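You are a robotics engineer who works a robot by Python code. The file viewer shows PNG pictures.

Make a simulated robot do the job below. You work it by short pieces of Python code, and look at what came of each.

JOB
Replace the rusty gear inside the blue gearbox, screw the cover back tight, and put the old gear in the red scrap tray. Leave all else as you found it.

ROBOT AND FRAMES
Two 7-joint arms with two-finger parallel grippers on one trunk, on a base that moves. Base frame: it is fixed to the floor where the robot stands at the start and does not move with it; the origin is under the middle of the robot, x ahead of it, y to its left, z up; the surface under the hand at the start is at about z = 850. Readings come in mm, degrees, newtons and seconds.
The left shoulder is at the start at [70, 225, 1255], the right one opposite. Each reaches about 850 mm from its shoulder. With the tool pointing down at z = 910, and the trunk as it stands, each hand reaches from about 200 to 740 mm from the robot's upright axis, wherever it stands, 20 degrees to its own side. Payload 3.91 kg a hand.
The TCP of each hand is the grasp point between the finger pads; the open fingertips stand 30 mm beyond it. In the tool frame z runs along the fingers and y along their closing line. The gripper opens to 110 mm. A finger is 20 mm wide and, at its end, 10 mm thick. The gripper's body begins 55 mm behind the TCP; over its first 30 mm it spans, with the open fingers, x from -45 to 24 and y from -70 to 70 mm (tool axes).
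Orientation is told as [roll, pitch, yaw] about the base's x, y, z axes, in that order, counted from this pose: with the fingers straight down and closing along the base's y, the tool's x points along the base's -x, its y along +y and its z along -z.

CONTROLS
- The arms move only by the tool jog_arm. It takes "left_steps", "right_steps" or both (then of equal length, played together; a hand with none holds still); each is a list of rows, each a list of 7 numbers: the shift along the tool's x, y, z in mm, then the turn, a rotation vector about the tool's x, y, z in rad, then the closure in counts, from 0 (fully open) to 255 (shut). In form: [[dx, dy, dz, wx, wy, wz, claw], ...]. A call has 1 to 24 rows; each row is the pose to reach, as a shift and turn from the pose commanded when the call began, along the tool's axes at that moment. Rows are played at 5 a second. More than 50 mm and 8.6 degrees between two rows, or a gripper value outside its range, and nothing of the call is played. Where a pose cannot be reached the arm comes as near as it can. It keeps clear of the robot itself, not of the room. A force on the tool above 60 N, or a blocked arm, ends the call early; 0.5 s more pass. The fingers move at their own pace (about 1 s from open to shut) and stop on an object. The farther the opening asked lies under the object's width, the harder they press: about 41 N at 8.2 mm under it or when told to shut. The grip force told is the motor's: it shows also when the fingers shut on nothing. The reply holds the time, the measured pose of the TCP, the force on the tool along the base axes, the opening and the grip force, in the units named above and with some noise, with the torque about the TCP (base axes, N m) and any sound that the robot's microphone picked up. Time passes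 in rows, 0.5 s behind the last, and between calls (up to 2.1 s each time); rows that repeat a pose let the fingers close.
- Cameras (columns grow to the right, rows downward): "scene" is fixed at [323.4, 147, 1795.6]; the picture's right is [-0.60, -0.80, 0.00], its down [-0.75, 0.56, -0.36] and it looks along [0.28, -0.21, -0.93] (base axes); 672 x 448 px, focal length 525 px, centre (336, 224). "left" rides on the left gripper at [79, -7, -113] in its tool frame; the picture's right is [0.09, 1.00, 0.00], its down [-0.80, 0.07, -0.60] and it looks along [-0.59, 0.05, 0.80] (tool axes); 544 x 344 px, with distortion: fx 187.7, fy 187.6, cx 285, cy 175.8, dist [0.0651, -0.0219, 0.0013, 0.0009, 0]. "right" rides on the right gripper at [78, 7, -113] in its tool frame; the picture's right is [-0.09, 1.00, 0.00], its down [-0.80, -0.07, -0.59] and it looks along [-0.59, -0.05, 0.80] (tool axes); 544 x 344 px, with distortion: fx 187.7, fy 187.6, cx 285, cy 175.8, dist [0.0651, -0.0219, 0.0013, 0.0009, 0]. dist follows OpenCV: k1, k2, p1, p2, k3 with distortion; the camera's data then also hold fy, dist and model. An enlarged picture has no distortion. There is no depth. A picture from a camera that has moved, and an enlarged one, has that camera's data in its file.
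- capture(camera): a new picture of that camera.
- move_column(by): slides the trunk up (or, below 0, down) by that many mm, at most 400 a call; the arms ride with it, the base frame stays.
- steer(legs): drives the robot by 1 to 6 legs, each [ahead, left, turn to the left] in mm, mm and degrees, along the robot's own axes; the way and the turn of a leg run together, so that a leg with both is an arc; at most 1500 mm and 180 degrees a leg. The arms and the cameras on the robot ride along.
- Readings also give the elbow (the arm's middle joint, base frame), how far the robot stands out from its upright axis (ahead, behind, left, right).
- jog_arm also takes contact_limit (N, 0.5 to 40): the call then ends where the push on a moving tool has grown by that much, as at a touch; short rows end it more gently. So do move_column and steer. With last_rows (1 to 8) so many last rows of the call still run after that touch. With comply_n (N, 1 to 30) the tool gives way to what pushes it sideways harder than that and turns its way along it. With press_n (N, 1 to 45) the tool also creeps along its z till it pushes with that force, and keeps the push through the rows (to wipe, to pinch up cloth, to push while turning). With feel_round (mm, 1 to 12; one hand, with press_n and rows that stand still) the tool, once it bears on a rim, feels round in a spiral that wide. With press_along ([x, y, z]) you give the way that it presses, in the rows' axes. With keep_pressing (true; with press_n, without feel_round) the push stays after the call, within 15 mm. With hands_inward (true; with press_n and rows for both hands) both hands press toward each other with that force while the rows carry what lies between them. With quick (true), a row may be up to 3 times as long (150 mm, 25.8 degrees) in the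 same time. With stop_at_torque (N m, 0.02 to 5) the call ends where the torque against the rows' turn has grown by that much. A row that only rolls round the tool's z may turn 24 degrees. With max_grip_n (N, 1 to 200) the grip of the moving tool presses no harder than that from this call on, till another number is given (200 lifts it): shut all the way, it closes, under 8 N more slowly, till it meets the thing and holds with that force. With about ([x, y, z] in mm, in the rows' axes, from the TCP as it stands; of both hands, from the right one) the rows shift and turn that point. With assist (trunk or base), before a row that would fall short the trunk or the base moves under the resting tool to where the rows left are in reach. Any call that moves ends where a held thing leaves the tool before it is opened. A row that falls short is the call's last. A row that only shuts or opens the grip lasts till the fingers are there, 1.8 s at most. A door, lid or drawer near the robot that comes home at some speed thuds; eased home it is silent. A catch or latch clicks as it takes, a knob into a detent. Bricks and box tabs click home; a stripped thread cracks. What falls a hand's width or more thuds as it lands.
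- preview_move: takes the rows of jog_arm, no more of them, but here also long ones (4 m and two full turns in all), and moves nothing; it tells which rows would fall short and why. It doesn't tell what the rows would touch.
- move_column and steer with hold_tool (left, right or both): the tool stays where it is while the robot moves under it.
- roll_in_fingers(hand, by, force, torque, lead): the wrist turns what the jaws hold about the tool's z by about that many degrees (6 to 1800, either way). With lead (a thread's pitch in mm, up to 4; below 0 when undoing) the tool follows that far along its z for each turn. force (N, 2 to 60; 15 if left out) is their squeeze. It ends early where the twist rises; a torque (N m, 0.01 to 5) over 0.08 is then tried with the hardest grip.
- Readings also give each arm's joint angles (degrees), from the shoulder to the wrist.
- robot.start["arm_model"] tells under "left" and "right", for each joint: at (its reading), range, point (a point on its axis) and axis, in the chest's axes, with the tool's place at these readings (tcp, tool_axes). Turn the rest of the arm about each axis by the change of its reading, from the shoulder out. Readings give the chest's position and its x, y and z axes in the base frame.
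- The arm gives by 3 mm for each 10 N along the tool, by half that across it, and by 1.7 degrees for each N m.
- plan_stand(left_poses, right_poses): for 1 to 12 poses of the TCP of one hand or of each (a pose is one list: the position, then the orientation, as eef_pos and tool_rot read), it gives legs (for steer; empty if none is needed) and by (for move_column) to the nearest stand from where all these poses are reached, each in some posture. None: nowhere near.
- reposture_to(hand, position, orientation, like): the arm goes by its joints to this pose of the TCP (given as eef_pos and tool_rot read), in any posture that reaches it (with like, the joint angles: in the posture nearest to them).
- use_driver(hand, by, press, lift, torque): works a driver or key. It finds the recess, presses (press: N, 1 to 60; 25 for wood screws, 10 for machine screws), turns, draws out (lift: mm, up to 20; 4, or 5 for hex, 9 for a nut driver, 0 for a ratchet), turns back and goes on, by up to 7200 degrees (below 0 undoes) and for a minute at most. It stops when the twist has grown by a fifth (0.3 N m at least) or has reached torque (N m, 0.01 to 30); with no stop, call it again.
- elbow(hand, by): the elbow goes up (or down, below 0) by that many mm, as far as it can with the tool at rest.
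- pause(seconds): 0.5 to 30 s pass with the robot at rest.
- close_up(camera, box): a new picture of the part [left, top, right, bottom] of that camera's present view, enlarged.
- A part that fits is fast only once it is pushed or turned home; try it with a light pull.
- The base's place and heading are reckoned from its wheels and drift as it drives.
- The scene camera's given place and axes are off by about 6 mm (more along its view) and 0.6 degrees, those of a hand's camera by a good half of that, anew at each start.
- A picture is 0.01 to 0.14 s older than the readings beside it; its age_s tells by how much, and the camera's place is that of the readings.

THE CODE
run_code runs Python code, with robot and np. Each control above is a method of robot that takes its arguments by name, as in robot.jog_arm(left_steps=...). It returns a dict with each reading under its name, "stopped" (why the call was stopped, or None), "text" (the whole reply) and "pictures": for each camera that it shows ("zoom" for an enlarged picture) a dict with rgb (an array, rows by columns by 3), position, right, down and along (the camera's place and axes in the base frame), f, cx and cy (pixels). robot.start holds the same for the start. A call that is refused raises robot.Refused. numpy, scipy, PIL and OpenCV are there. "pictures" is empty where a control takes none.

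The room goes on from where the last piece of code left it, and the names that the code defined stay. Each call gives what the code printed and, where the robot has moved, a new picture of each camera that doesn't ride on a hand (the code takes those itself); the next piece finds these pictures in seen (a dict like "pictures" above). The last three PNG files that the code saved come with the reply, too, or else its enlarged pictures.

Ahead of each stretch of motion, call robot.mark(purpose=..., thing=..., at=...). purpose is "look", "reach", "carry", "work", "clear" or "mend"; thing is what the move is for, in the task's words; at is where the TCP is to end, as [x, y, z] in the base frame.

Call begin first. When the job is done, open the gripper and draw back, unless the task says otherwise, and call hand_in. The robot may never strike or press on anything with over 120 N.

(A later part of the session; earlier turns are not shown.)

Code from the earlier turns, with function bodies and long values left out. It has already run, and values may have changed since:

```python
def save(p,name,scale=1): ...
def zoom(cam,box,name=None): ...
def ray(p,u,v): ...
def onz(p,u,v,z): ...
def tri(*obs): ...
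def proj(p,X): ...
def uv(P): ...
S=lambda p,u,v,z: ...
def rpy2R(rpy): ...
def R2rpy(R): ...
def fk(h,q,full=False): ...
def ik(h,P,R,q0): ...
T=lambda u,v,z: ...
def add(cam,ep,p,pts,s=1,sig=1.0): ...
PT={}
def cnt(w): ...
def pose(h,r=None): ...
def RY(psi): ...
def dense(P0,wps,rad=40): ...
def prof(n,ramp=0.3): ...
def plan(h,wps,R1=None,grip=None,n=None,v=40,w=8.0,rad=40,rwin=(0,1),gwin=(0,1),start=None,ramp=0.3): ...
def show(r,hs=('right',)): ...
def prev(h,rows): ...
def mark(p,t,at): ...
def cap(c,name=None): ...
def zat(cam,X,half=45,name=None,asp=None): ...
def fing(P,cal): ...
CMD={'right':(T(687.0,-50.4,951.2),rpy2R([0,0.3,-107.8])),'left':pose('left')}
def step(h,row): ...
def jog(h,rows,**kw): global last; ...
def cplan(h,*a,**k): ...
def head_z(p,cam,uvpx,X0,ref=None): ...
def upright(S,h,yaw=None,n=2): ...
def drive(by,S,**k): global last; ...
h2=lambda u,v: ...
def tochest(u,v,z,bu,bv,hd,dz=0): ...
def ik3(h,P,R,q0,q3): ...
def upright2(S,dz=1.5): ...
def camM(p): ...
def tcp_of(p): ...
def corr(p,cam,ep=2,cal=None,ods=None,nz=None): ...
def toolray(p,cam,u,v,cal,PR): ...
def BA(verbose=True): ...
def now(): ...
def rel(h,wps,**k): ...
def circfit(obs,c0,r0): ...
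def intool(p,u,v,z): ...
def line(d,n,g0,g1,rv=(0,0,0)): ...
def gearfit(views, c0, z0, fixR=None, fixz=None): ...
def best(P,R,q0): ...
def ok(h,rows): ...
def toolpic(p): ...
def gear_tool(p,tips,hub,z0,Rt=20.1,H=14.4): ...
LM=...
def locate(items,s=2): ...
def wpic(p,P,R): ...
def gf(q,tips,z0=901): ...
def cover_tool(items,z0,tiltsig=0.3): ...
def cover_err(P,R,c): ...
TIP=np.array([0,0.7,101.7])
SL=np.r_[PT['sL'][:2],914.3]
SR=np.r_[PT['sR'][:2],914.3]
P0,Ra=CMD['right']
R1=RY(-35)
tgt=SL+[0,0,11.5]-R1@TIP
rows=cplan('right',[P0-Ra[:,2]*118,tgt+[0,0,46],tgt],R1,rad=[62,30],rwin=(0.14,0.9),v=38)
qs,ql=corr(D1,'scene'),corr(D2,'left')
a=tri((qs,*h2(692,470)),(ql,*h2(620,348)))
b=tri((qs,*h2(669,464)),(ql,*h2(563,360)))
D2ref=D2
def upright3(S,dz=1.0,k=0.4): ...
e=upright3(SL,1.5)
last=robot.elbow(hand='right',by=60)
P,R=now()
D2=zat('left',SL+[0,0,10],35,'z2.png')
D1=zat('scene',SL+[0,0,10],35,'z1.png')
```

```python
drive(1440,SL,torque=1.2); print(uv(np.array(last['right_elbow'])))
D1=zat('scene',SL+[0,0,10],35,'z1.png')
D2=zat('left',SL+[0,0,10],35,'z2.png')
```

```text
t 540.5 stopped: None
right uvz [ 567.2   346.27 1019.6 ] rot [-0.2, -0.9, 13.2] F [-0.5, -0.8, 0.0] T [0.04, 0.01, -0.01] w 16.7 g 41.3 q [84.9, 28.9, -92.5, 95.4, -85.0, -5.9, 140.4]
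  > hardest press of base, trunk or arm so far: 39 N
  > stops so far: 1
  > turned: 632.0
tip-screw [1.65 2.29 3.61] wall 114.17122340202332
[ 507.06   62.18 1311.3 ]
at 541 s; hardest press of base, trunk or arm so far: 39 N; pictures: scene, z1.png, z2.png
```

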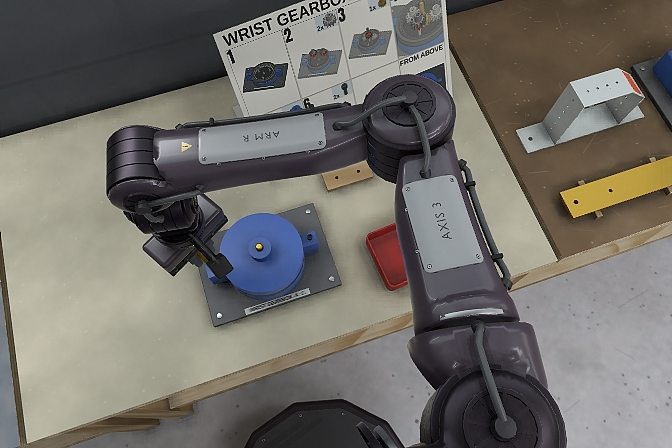

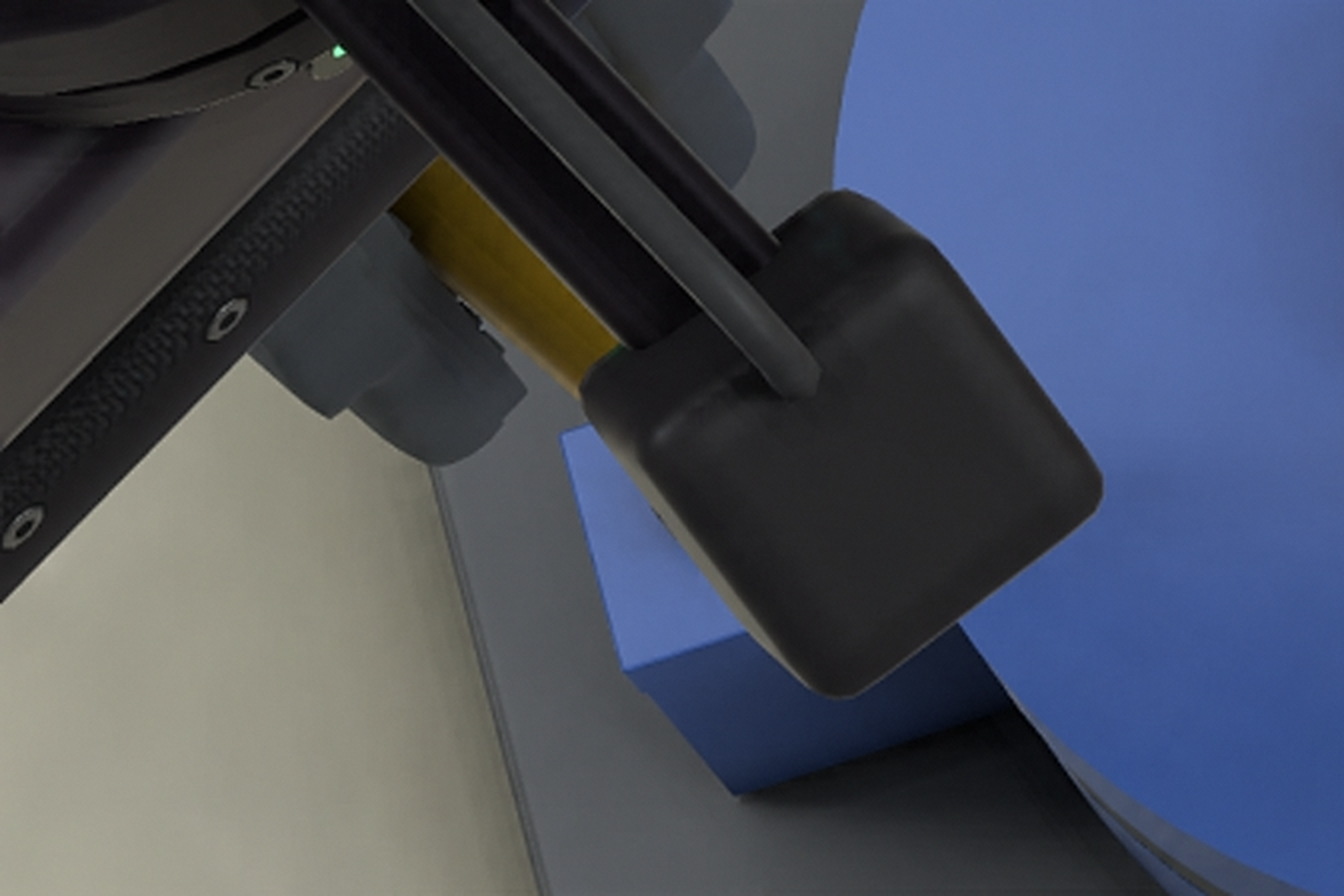

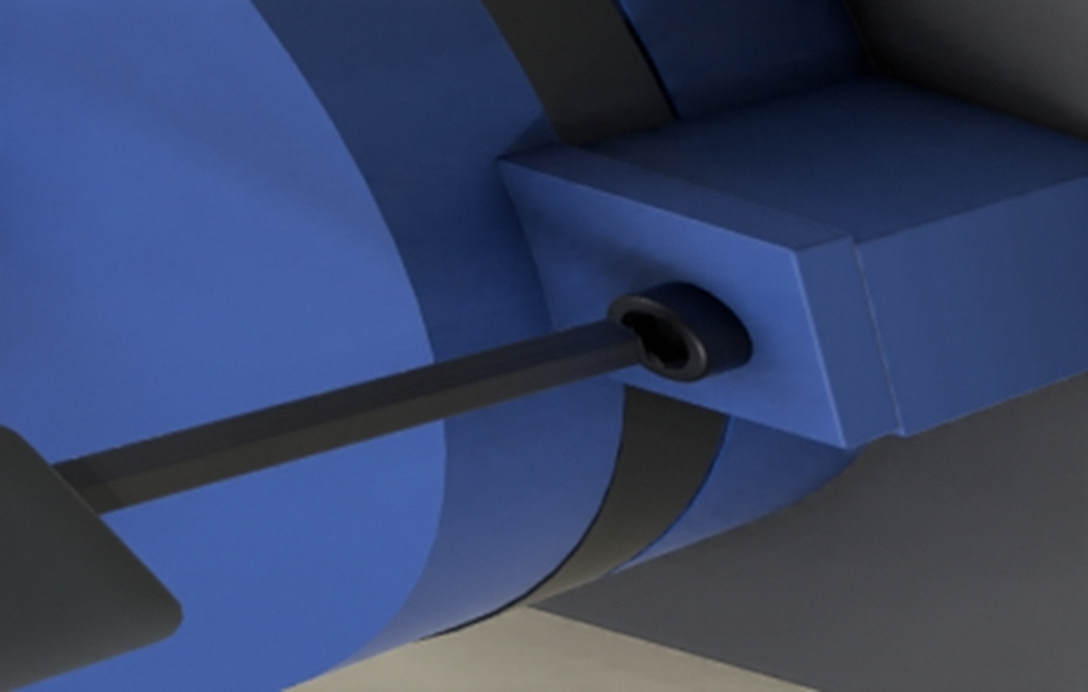

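```python
e=upright3(SL,2.0,k=0.2)
last=robot.elbow(hand='right',by=55); show(last)
P,R=now(); e=P+R@TIP-SL; print('tip-screw',uv(e))
D2=zat('left',SL+[0,0,10],35,'z1.png')
if np.linalg.norm(e[:2]-T(0.3,1.0,0)[:2])<1.8:
    drive(720,SL,torque=1.2)
    D2=zat('left',SL+[0,0,10],35,'z2.png')
```

```text
t 541.4 stopped: None
right uvz [ 567.64  345.57 1021.8 ] rot [-0.2, 0.1, 13.1] F [-0.4, 0.3, 0.0] T [-0.02, 0.01, 0.04] w 16.7 g 41.4 q [88.9, 27.8, -97.8, 95.0, -81.8, -2.0, 141.2]
  > right joints allow a turn about the tool's z of: [30.0, -330.0]
  > hardest press of base, trunk or arm so far: 39 N
  > stops so far: 1
  cmd [ 567.28  345.61 1022.03] [-0.    0.   13.19] err [ 0.36 -0.04 -0.23]
tip-screw [-0.4   2.62  6.56] [-0.18  0.12 13.18]
t 542.4 stopped: None
right uvz [ 567.92  345.97 1022.2 ] rot [-0.2, 0.1, 13.1] F [-0.1, 0.9, 0.5] T [-0.01, 0.0, 0.02] w 16.7 g 40.9 q [101.2, 25.1, -113.3, 97.7, -70.4, 7.3, 145.9]
  > hardest press of base, trunk or arm so far: 39 N
  > stops so far: 1
tip-screw [-0.12  3.01  6.88]
at 542 s; hardest press of base, trunk or arm so far: 39 N; pictures: scene, z1.png
```

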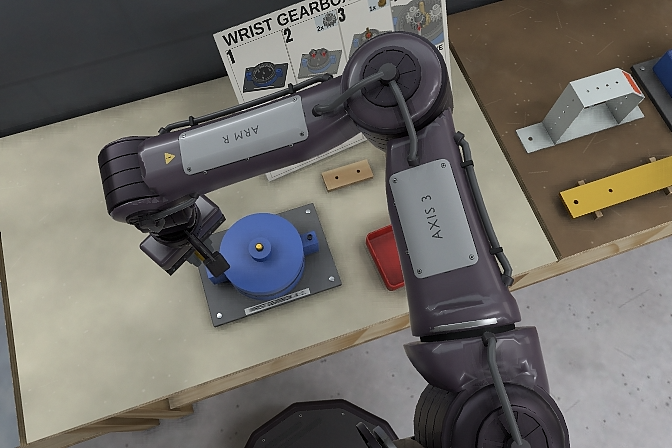

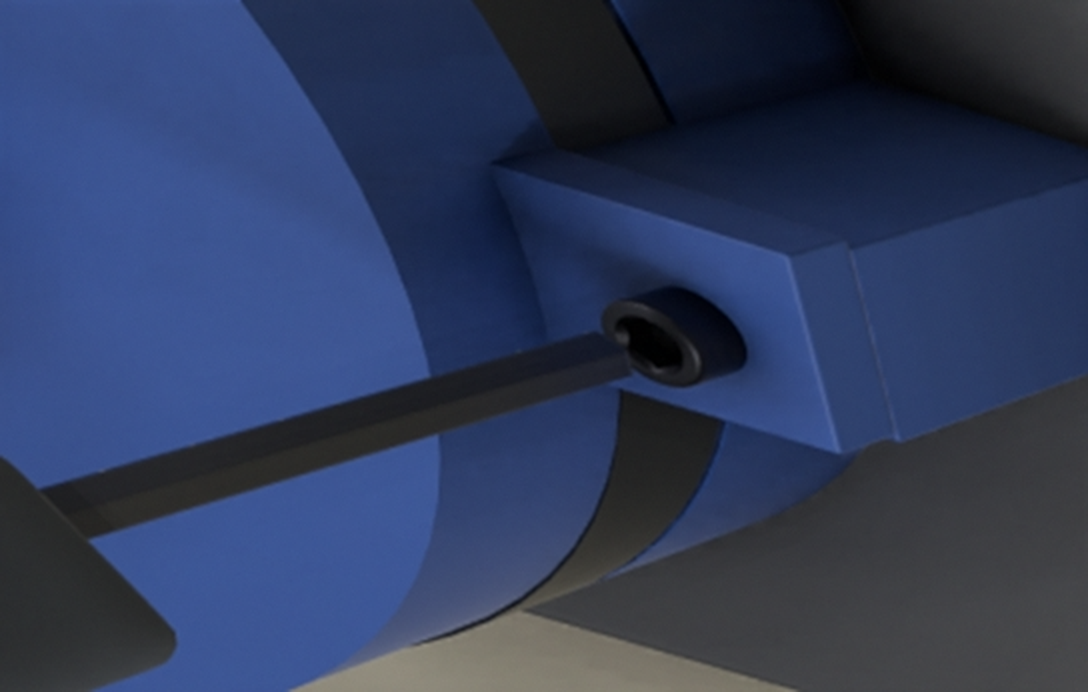

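```python
jog('right',cplan('right',[CMD['right'][0]+T(0.2,-1.3,-0.5)],n=2))
P,R=now(); e=P+R@TIP-SL; print('tip-screw',uv(e))
D2=zat('left',SL+[0,0,10],35,'z1.png')
if np.linalg.norm(e[:2]-T(0.3,1.4,0)[:2])<1.8:
    drive(720,SL,torque=1.2)
    D2=zat('left',SL+[0,0,10],35,'z2.png')
```

```text
t 543.1 stopped: None
right uvz [ 567.75  344.24 1022.  ] rot [-0.2, 0.1, 13.1] F [-0.7, 0.7, -0.2] T [-0.03, -0.02, -0.02] w 16.7 g 41.2 q [101.0, 25.5, -113.3, 98.0, -70.4, 7.0, 145.8]
  > right joints allow a turn about the tool's z of: [30.0, -330.0]
  > hardest press of base, trunk or arm so far: 39 N
  > stops so far: 1
  cmd [ 567.48  344.31 1021.53] [-0.    0.   13.19] err [ 0.27 -0.07  0.47]
tip-screw [-0.79 -0.31  5.45]
at 543 s; hardest press of base, trunk or arm so far: 39 N; pictures: scene, z1.png
```

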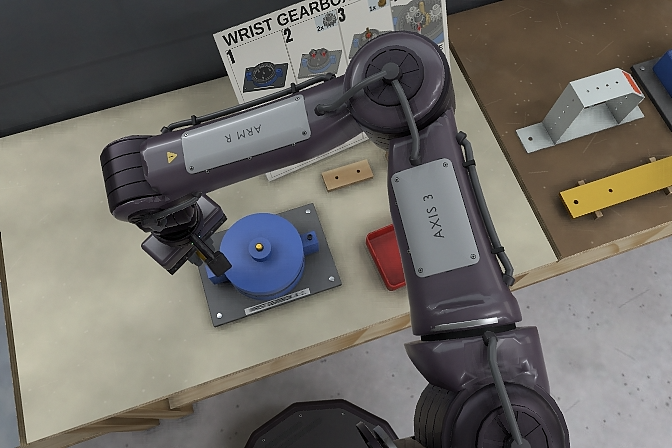

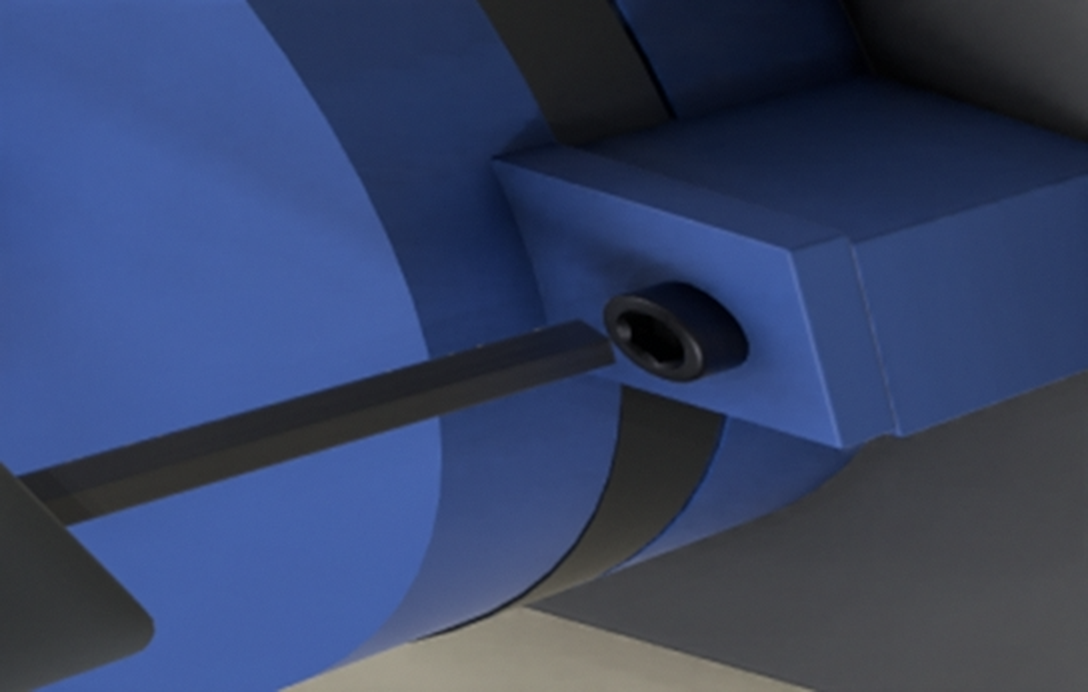

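```python
last=robot.pause(seconds=0.8)
P,R=now(); e=P+R@TIP-SL; print('tip-screw',uv(e))
D2=zat('left',SL+[0,0,10],35,'z1.png')
Y1=zoom('right',[150,10,420,190]); save(Y1,'z2.png',2)
```

```text
tip-screw [-0.77 -0.22  5.43]
at 544 s; hardest press of base, trunk or arm so far: 39 N; pictures: scene, z1.png, z2.png
```

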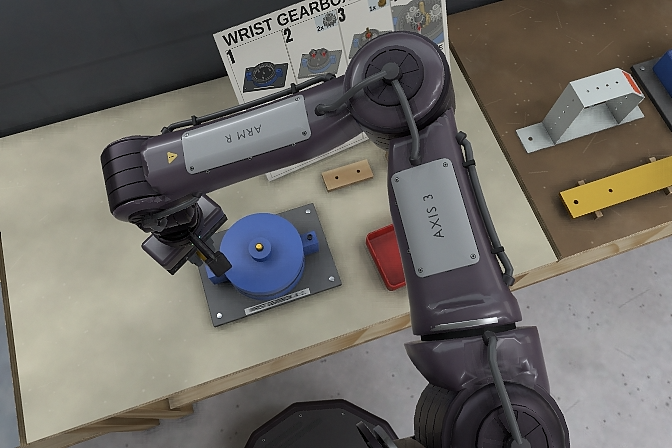

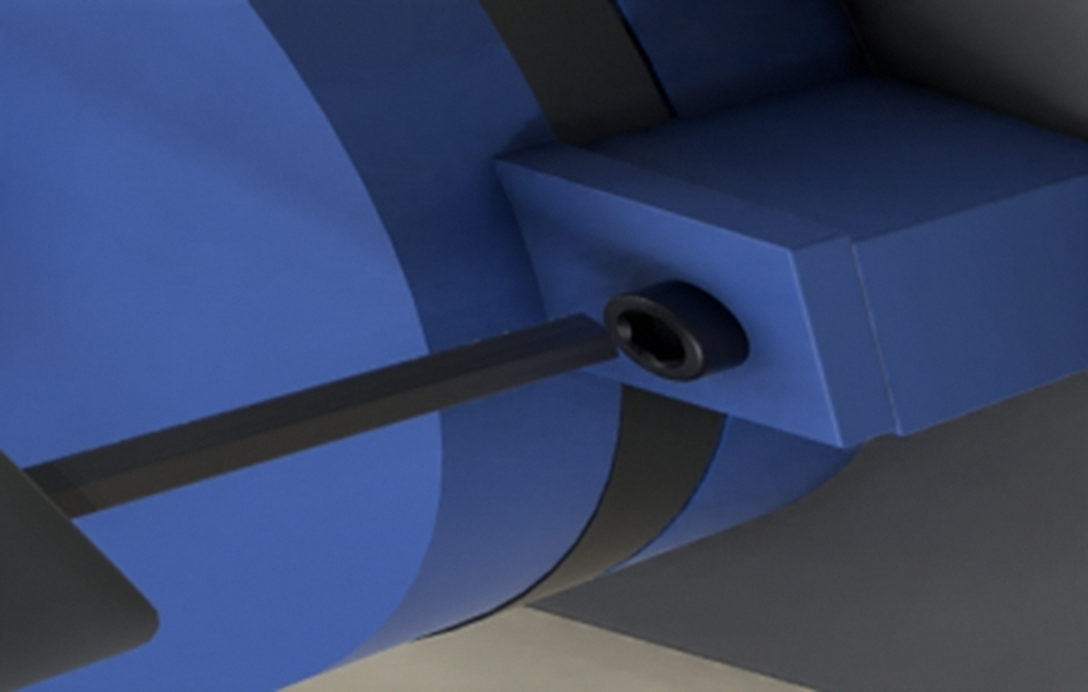

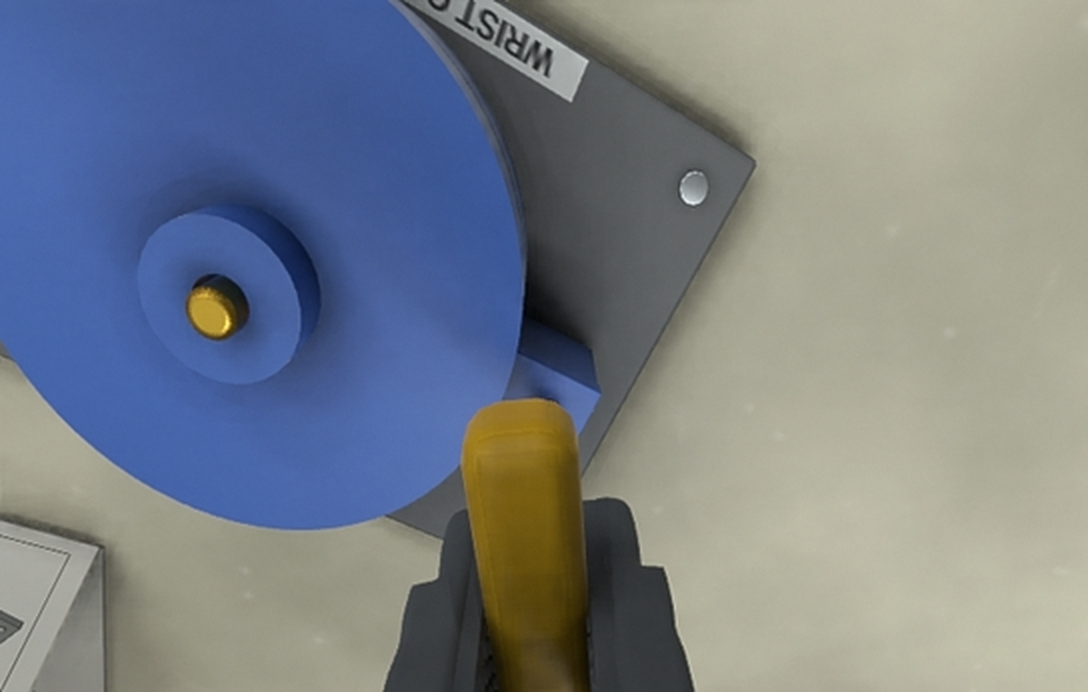

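```python
ql=corr(D2,'left'); hd_=onz(ql,*h2(655,336),914.5)
for h in (4.5,5.3,6): print(h,uv(onz(ql,*h2(594,336),914.5+h)-hd_))
LM['labLf']=PT['labLf']; LM['labLn']=PT['labLn']
Py,Ry=locate([(Y1,dict(NL=(693,188),shaft=(208,312),labLf=(572,101),labLn=(589,62)))]); e2=Py+Ry@TIP-SL; print(uv(e2))
e1=onz(ql,*h2(594,336),914.5+5.3)-hd_
c=-0.6*(0.7*e1+0.3*e2); c[2]=0; print(uv(c))
jog('right',cplan('right',[CMD['right'][0]+c],n=2))
D2=zat('left',SL+[0,0,10],35,'z1.png')
P,R=now(); e=P+R@TIP-SL; print('tip-screw',uv(e))
```

```text
4.5 [-0.47 -2.24  4.5 ]
5.3 [-0.99 -1.47  5.3 ]
6 [-1.43 -0.8   6.  ]
  corr [ 0.74 -1.31  1.26] [-0.  -0.   0.1] rms 0.59
[-0.03 -1.53  6.69]
[0.42 0.89 0.  ]
t 544.5 stopped: None
right uvz [ 568.47  346.25 1022.9 ] rot [-0.2, 0.1, 13.1] F [0.5, 0.0, -1.6] T [0.0, 0.0, 0.02] w 16.7 g 40.8 q [101.0, 25.3, -113.2, 97.6, -70.5, 7.2, 145.7]
  > right joints allow a turn about the tool's z of: [30.0, -330.0]
  > hardest press of base, trunk or arm so far: 39 N
  > stops so far: 1
  cmd [ 567.89  345.2  1021.53] [-0.    0.   13.19] err [0.57 1.05 1.37]
tip-screw [0.14 2.04 6.71]
at 545 s; hardest press of base, trunk or arm so far: 39 N; pictures: scene, z1.png
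```

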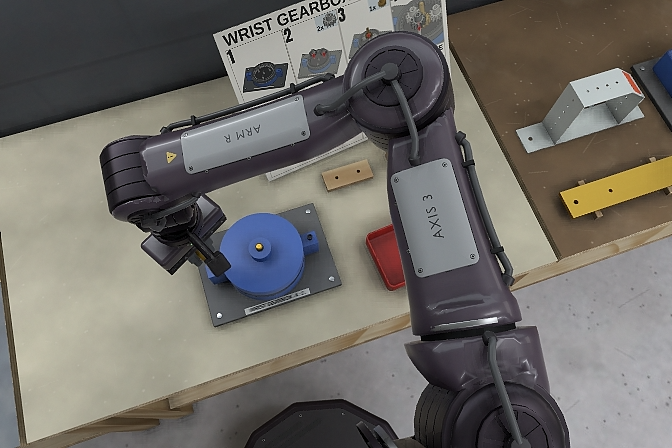

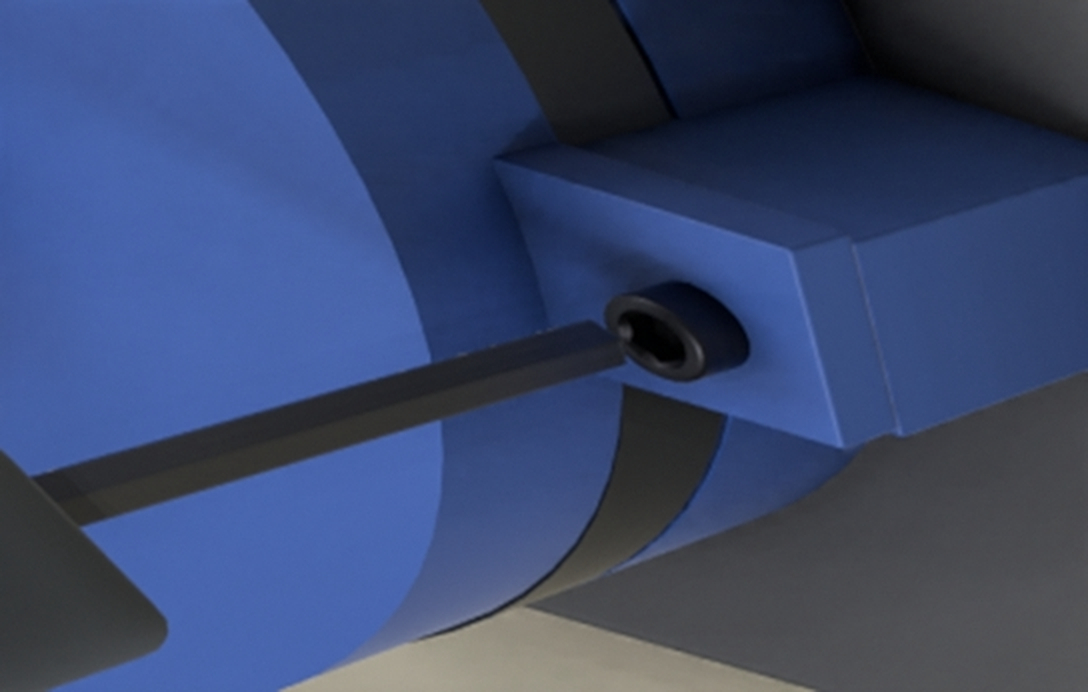

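```python
drive(720,SL,torque=1.2); print(last['text'][-400:])
D2=zat('left',SL+[0,0,10],35,'z2.png')
D1=zat('scene',SL+[0,0,10],35,'z1.png')
```

```text
t 564.8 stopped: the grip bears no more twist
right uvz [ 565.76  344.86 1013.8 ] rot [0.0, -0.3, 167.5] F [-1.4, 0.3, -1.4] T [0.05, 0.05, 0.07] w 16.7 g 41.2 q [96.2, 26.4, -108.7, 96.7, -73.5, 3.8, -10.4]
  > hardest press of base, trunk or arm so far: 39 N
  > stops so far: 1
  > turned: 73.0
  > stopped: the grip bears no more twist
tip-screw [-1.44 -0.98 -2.2 ] wall 35.24093556404114
w: [506.9, -86.7, 1359.9]
trunk travel left (down, up): [-832.0, 108.0]
robot x, y, heading: [174.1, 272.4, -2.5]
stands out: [575.0, 265.0, 530.0, 413.0]
chest position: [182.2, 273.8, 1335.9]
chest axes: [[0.9989, -0.0477, -0.0042], [0.0477, 0.9989, -0.0007], [0.0042, 0.0005, 1.0]]
hardest press of base, trunk or arm so far: 39 N
stops so far: 1
turned: 73.0
stopped: the grip bears no more twist
at 565 s; hardest press of base, trunk or arm so far: 39 N; pictures: scene, z2.png, z1.png
```

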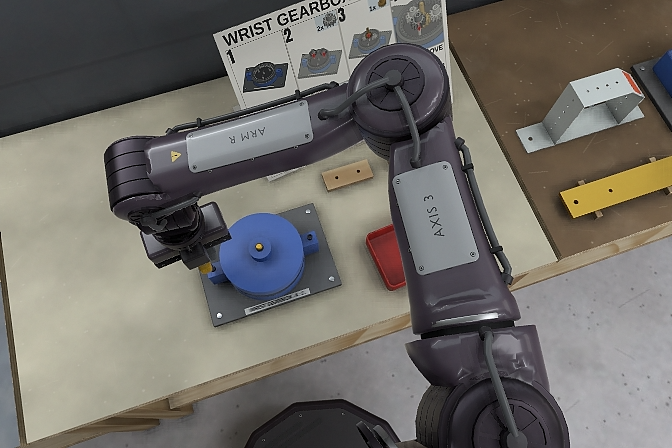

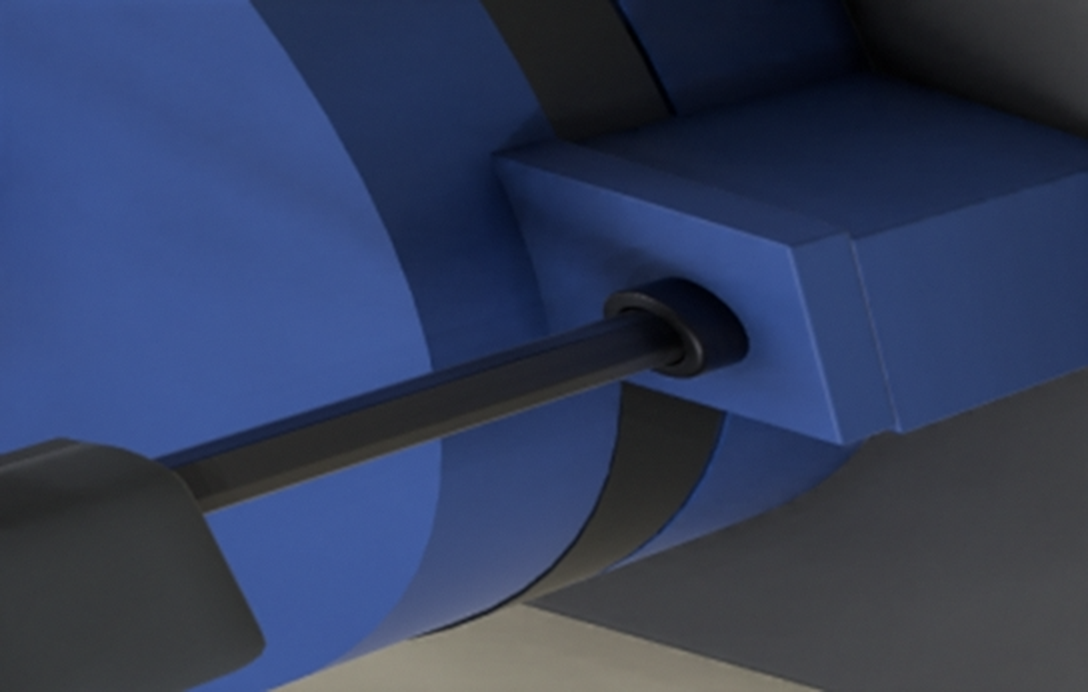

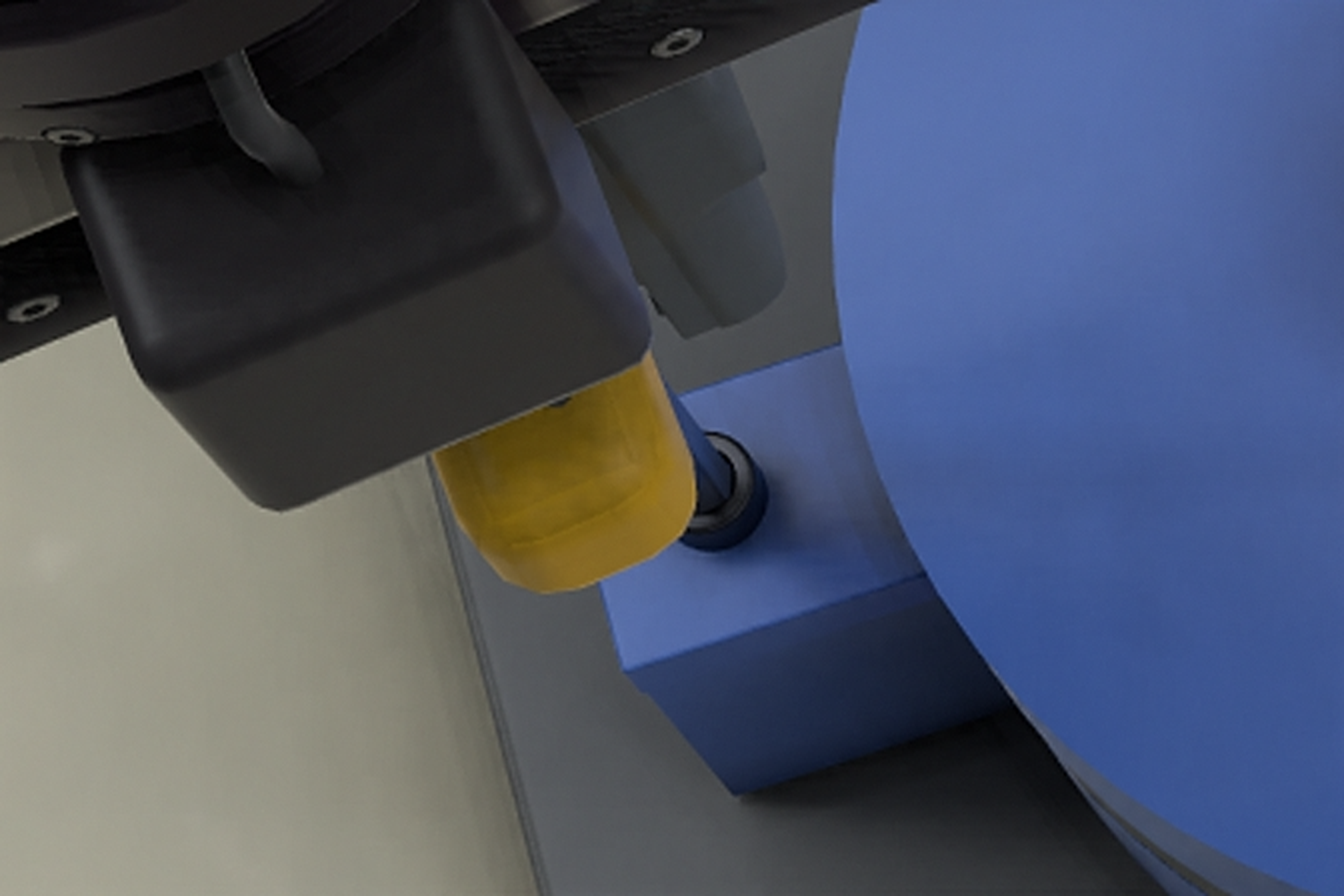

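```python
LM['bLn']=np.r_[PT['lugLn'][:2],900.3]; PT['bLn']=LM['bLn']
print('head height now',head_z(D2,'left',(655,333),SL,((853,239),'bLn')),'loose',head_z(D2ref,'left',(620,348),SL,((850,237),'bLn')))
CMD['right']=now()
rows=[[0,0,2.5,0,0,np.radians(a),255] for a in (1,3,5,7,9,10.5,12,12,12)]
jog('right',rows,stop_at_torque=0.9)
Y1=zoom('right',[235,100,335,190]); save(Y1,'z2.png',2)
```

```text
head height now (np.float64(-0.3000000000000096), np.float64(0.061409998328712294)) loose (np.float64(3.8499999999999757), np.float64(3.5390998041554163))
t 567.4 stopped: None
right uvz [ 564.9   346.89 1013.6 ] rot [-0.1, 0.0, 157.1] F [-2.3, 1.0, 5.1] T [-0.15, -0.12, 0.81] w 16.8 g 40.7 q [97.5, 26.1, -110.5, 97.2, -72.0, 4.3, 0.9]
  > right joints allow a turn about the tool's z of: [170.0, -190.0]
  > hardest press of base, trunk or arm so far: 39 N
  > stops so far: 1
  cmd [ 564.93  345.18 1011.08] [  0.09  -0.34 155.53] err [-0.03  1.71  2.52]
at 567 s; hardest press of base, trunk or arm so far: 39 N; pictures: scene, z2.png
```

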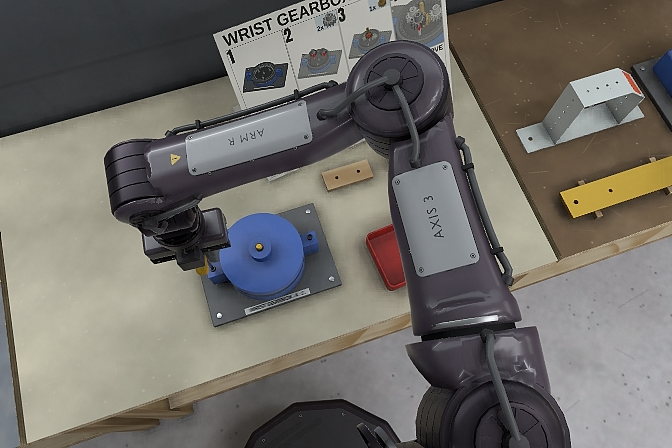

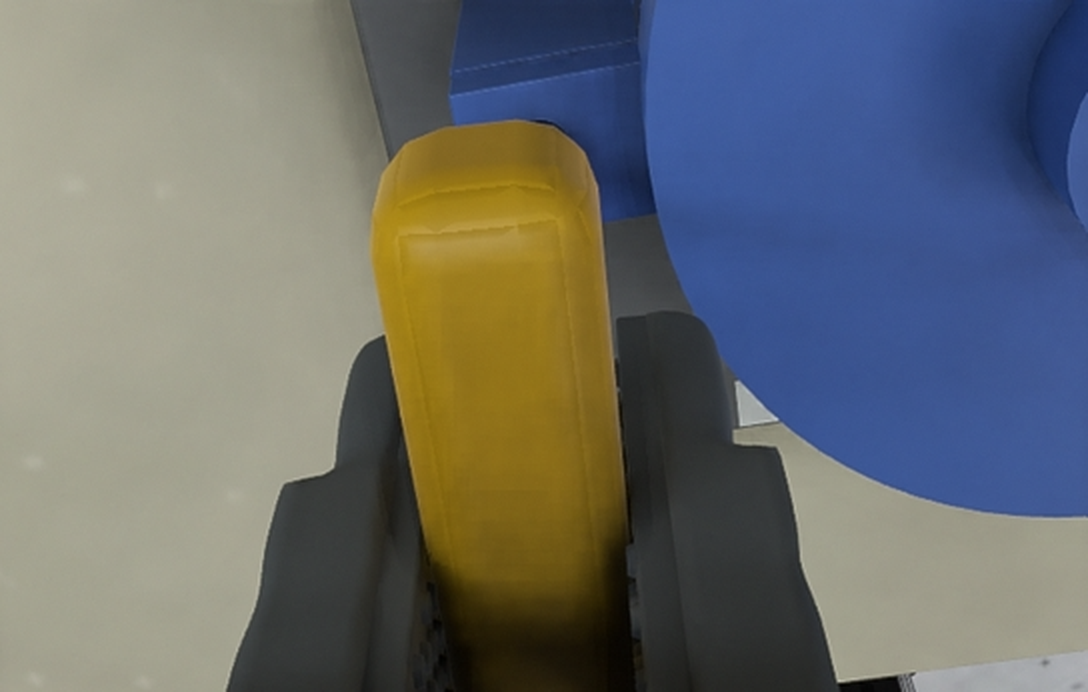

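```python
mark('clear','left cover screw',CMD['right'][0]+[0,0,12])
jog('right',[[0,0,-1.5,0,0,np.radians(-5),255],[0,0,-3,0,0,np.radians(-7),255],[0,0,-7,0,0,np.radians(-7),255],[0,0,-12,0,0,np.radians(-7),255]],contact_limit=15)
D2=zat('left',SL+[0,0,10],35,'z3.png')
if not last['stopped']:
    P0=CMD['right'][0]; R1=RY(-55); tgt=SR+[0,0,11]-R1@TIP
    rows=cplan('right',[P0+[0,0,48],tgt+[0,0,44],tgt],R1,rad=30,rwin=(0.02,0.96),ramp=0.2,w=8.3)
    if ok('right',rows):
        mark('carry','T-handle hex key to the right cover screw',tgt)
        jog('right',rows)
        P,R=now(); print('tip-screw',uv(P+R@TIP-SR),R2rpy(R))
        D1=zat('scene',SR+[0,0,10],35,'z1.png')
        Y1=zoom('right',[150,10,420,190]); save(Y1,'z2.png',2)
```

```text
t 568.7 stopped: None
right uvz [ 565.46  346.44 1023.  ] rot [-0.1, -0.1, 162.4] F [0.4, 0.2, -1.2] T [0.04, 0.0, 0.03] w 16.7 g 41.2 q [100.3, 25.8, -112.7, 98.0, -70.7, 6.7, -3.7]
  > right joints allow a turn about the tool's z of: [180.0, -180.0]
  > hardest press of base, trunk or arm so far: 39 N
  > stops so far: 1
  cmd [ 565.    345.19 1023.07] [  0.05  -0.34 162.53] err [ 0.46  1.25 -0.07]
19 rows: every row is in reach
t 573.1 stopped: None
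right uvz [ 565.85  167.29 1025.5 ] rot [0.3, -0.1, -72.7] F [0.2, -0.3, -0.9] T [-0.02, -0.01, 0.0] w 16.7 g 41.4 q [113.1, 55.7, -128.0, 114.4, -67.6, 3.7, -144.8]
  > right joints allow a turn about the tool's z of: [320.0, -30.0]
  > hardest press of base, trunk or arm so far: 39 N
  > stops so far: 1
  cmd [ 566.13  168.51 1027.  ] [ -0.    0.  -72.8] err [-0.28 -1.22 -1.5 ]
tip-screw [-0.91  0.2  10.  ] [  0.18  -0.09 -72.69]
at 573 s; hardest press of base, trunk or arm so far: 39 N; pictures: scene, z3.png, z1.png, z2.png
```

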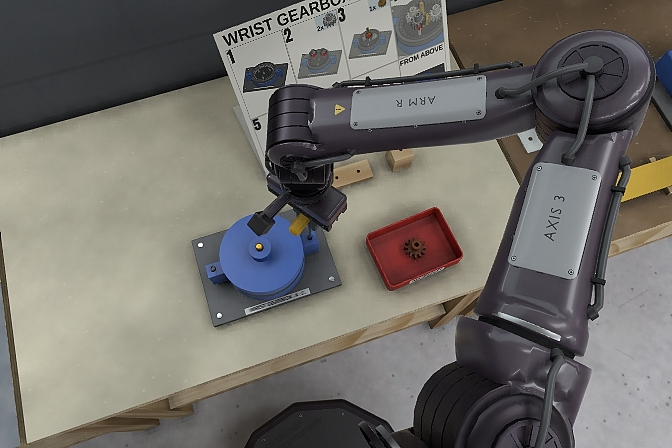

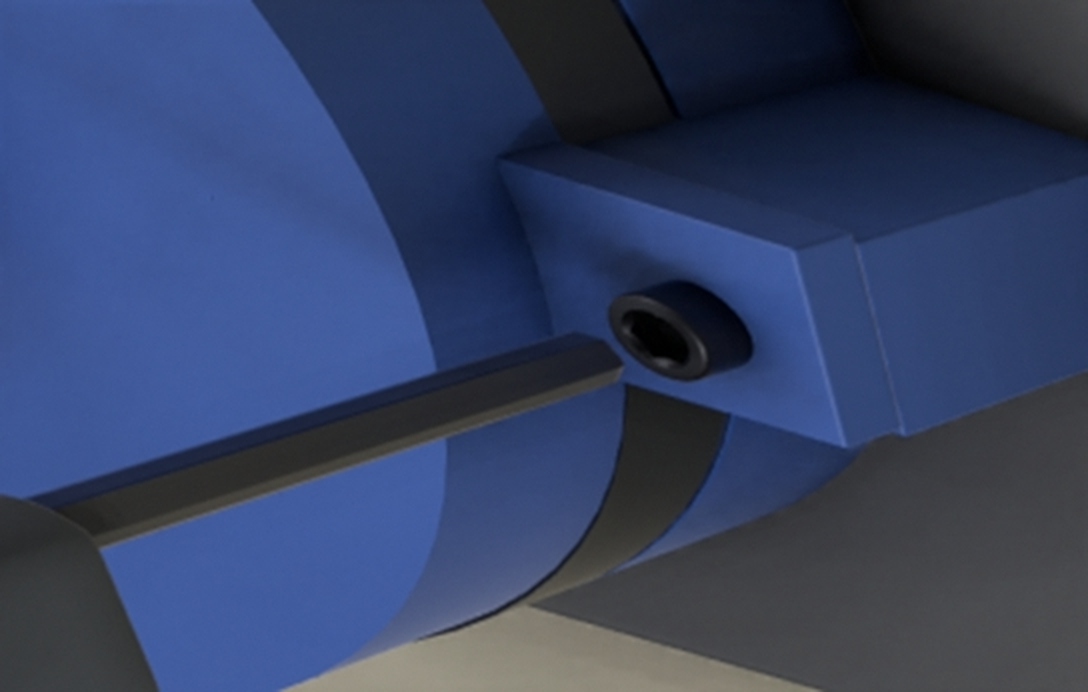

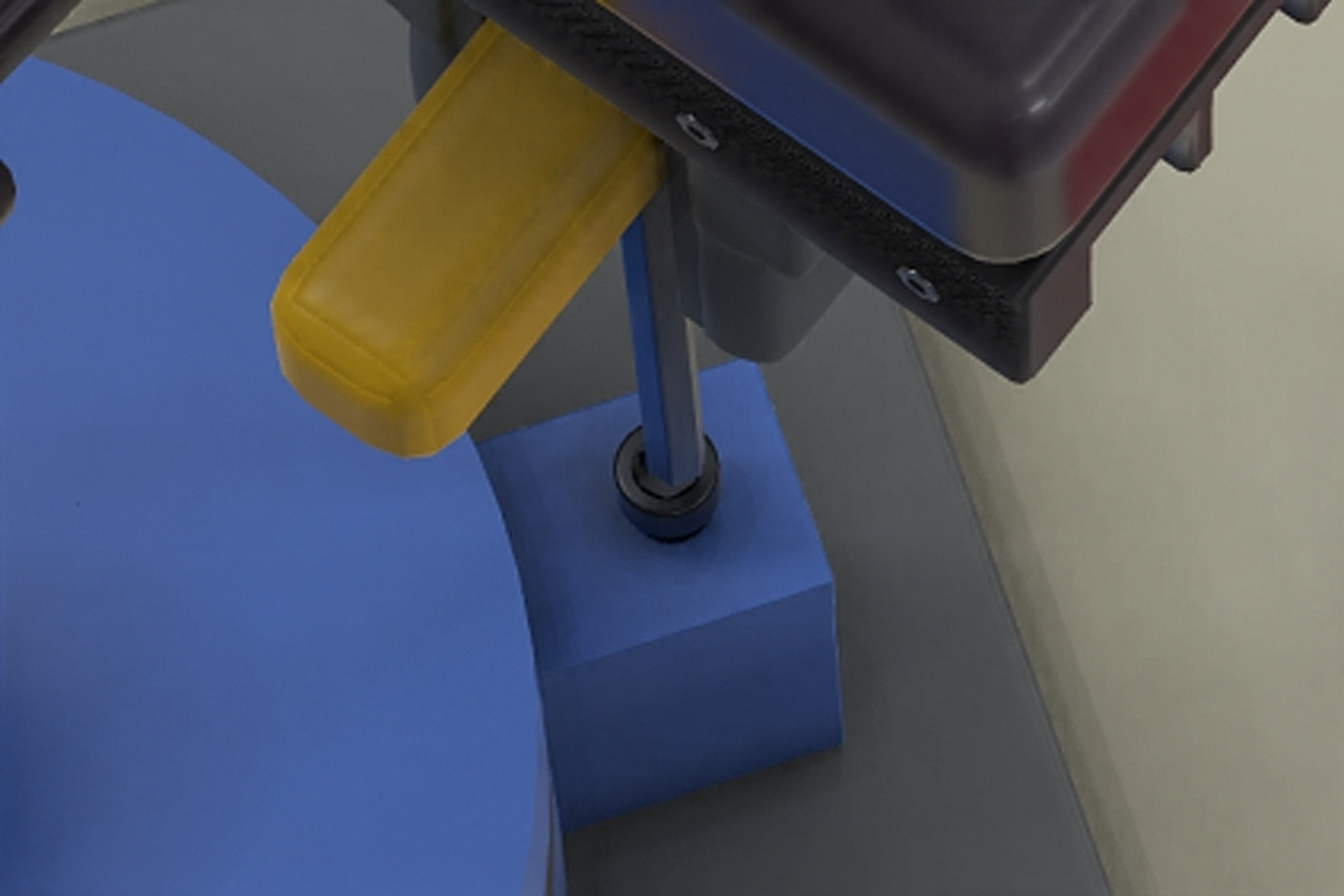

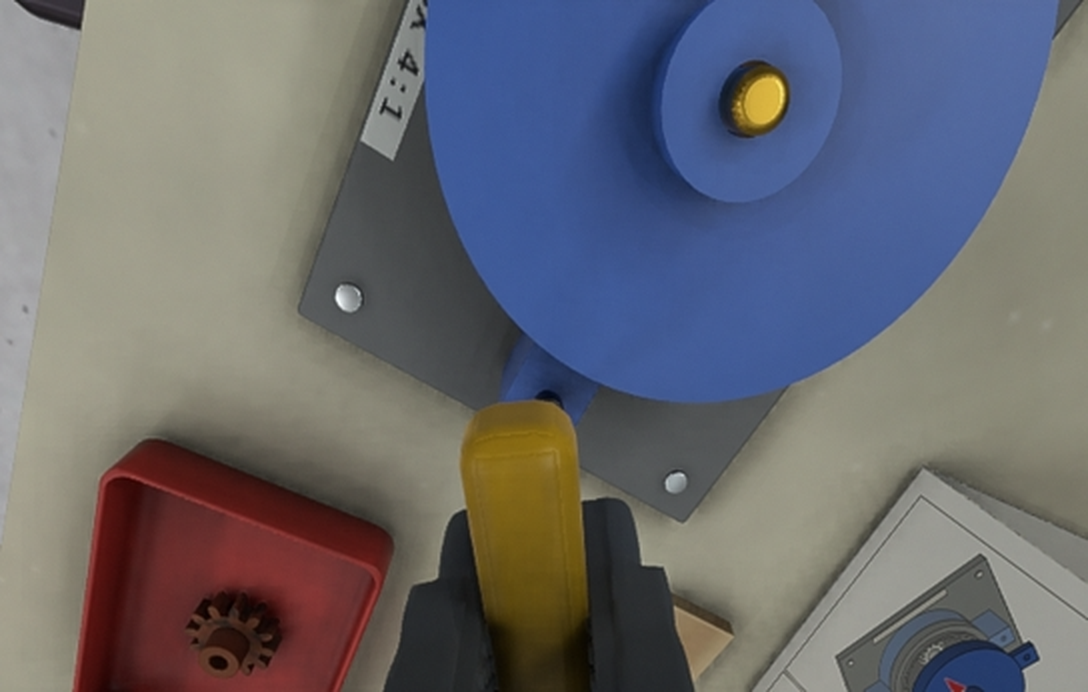

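```python
LM['labRf']=PT['labRf']; LM['labRn']=PT['labRn']
Py,Ry=locate([(Y1,dict(NR=(348,298),FR=(676,482),shaft=(763,98),labRf=(393,160),labRn=(361,141)))]); e2=Py+Ry@TIP-SR; print(uv(e2))
qs=corr(D1,'scene'); hd_=onz(qs,*h2(666,470),918.5); e1=onz(qs,*h2(674,459),914.3+e2[2])-hd_; print(uv(e1))
c=-(0.7*e1+0.3*e2); c[2]=0; print(uv(c))
mark('work','right cover screw (tighten)',SR+[0,0,100])
if np.linalg.norm(c)>1.5:
    jog('right',cplan('right',[CMD['right'][0]+c+[0,0,-1.5]],n=2))
drive(1800,SR,torque=1.2); print(uv(np.array(last['right_elbow'])))
D1=zat('scene',SR+[0,0,10],35,'z1.png')
Y1=zoom('right',[150,10,420,190]); save(Y1,'z2.png',2)
```

```text
corr [ 0.59 -2.8  -0.52] [ 0.12  0.03 -0.72] rms 1.01
[-0.42 -2.42  9.48]
[-1.05 -0.66  5.28]
[0.86 1.19 0.  ]
t 635.7 stopped: the bit has found no recess
right uvz [ 559.74  172.89 1015.3 ] rot [0.0, -2.1, -147.2] F [-0.1, -0.1, -0.2] T [0.01, -0.02, 0.04] w 16.7 g 40.6 q [98.8, 57.0, -111.6, 111.9, -76.9, -0.3, -71.5]
  > hardest press of base, trunk or arm so far: 39 N
  > stops so far: 1
  > turned: 0.0
  > stopped: the bit has found no recess
tip-screw [-8.79  0.65 -0.63] wall 75.13047385215759
[ 449.27  -70.85 1357.  ]
at 636 s; hardest press of base, trunk or arm so far: 39 N; pictures: scene, z1.png, z2.png
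```

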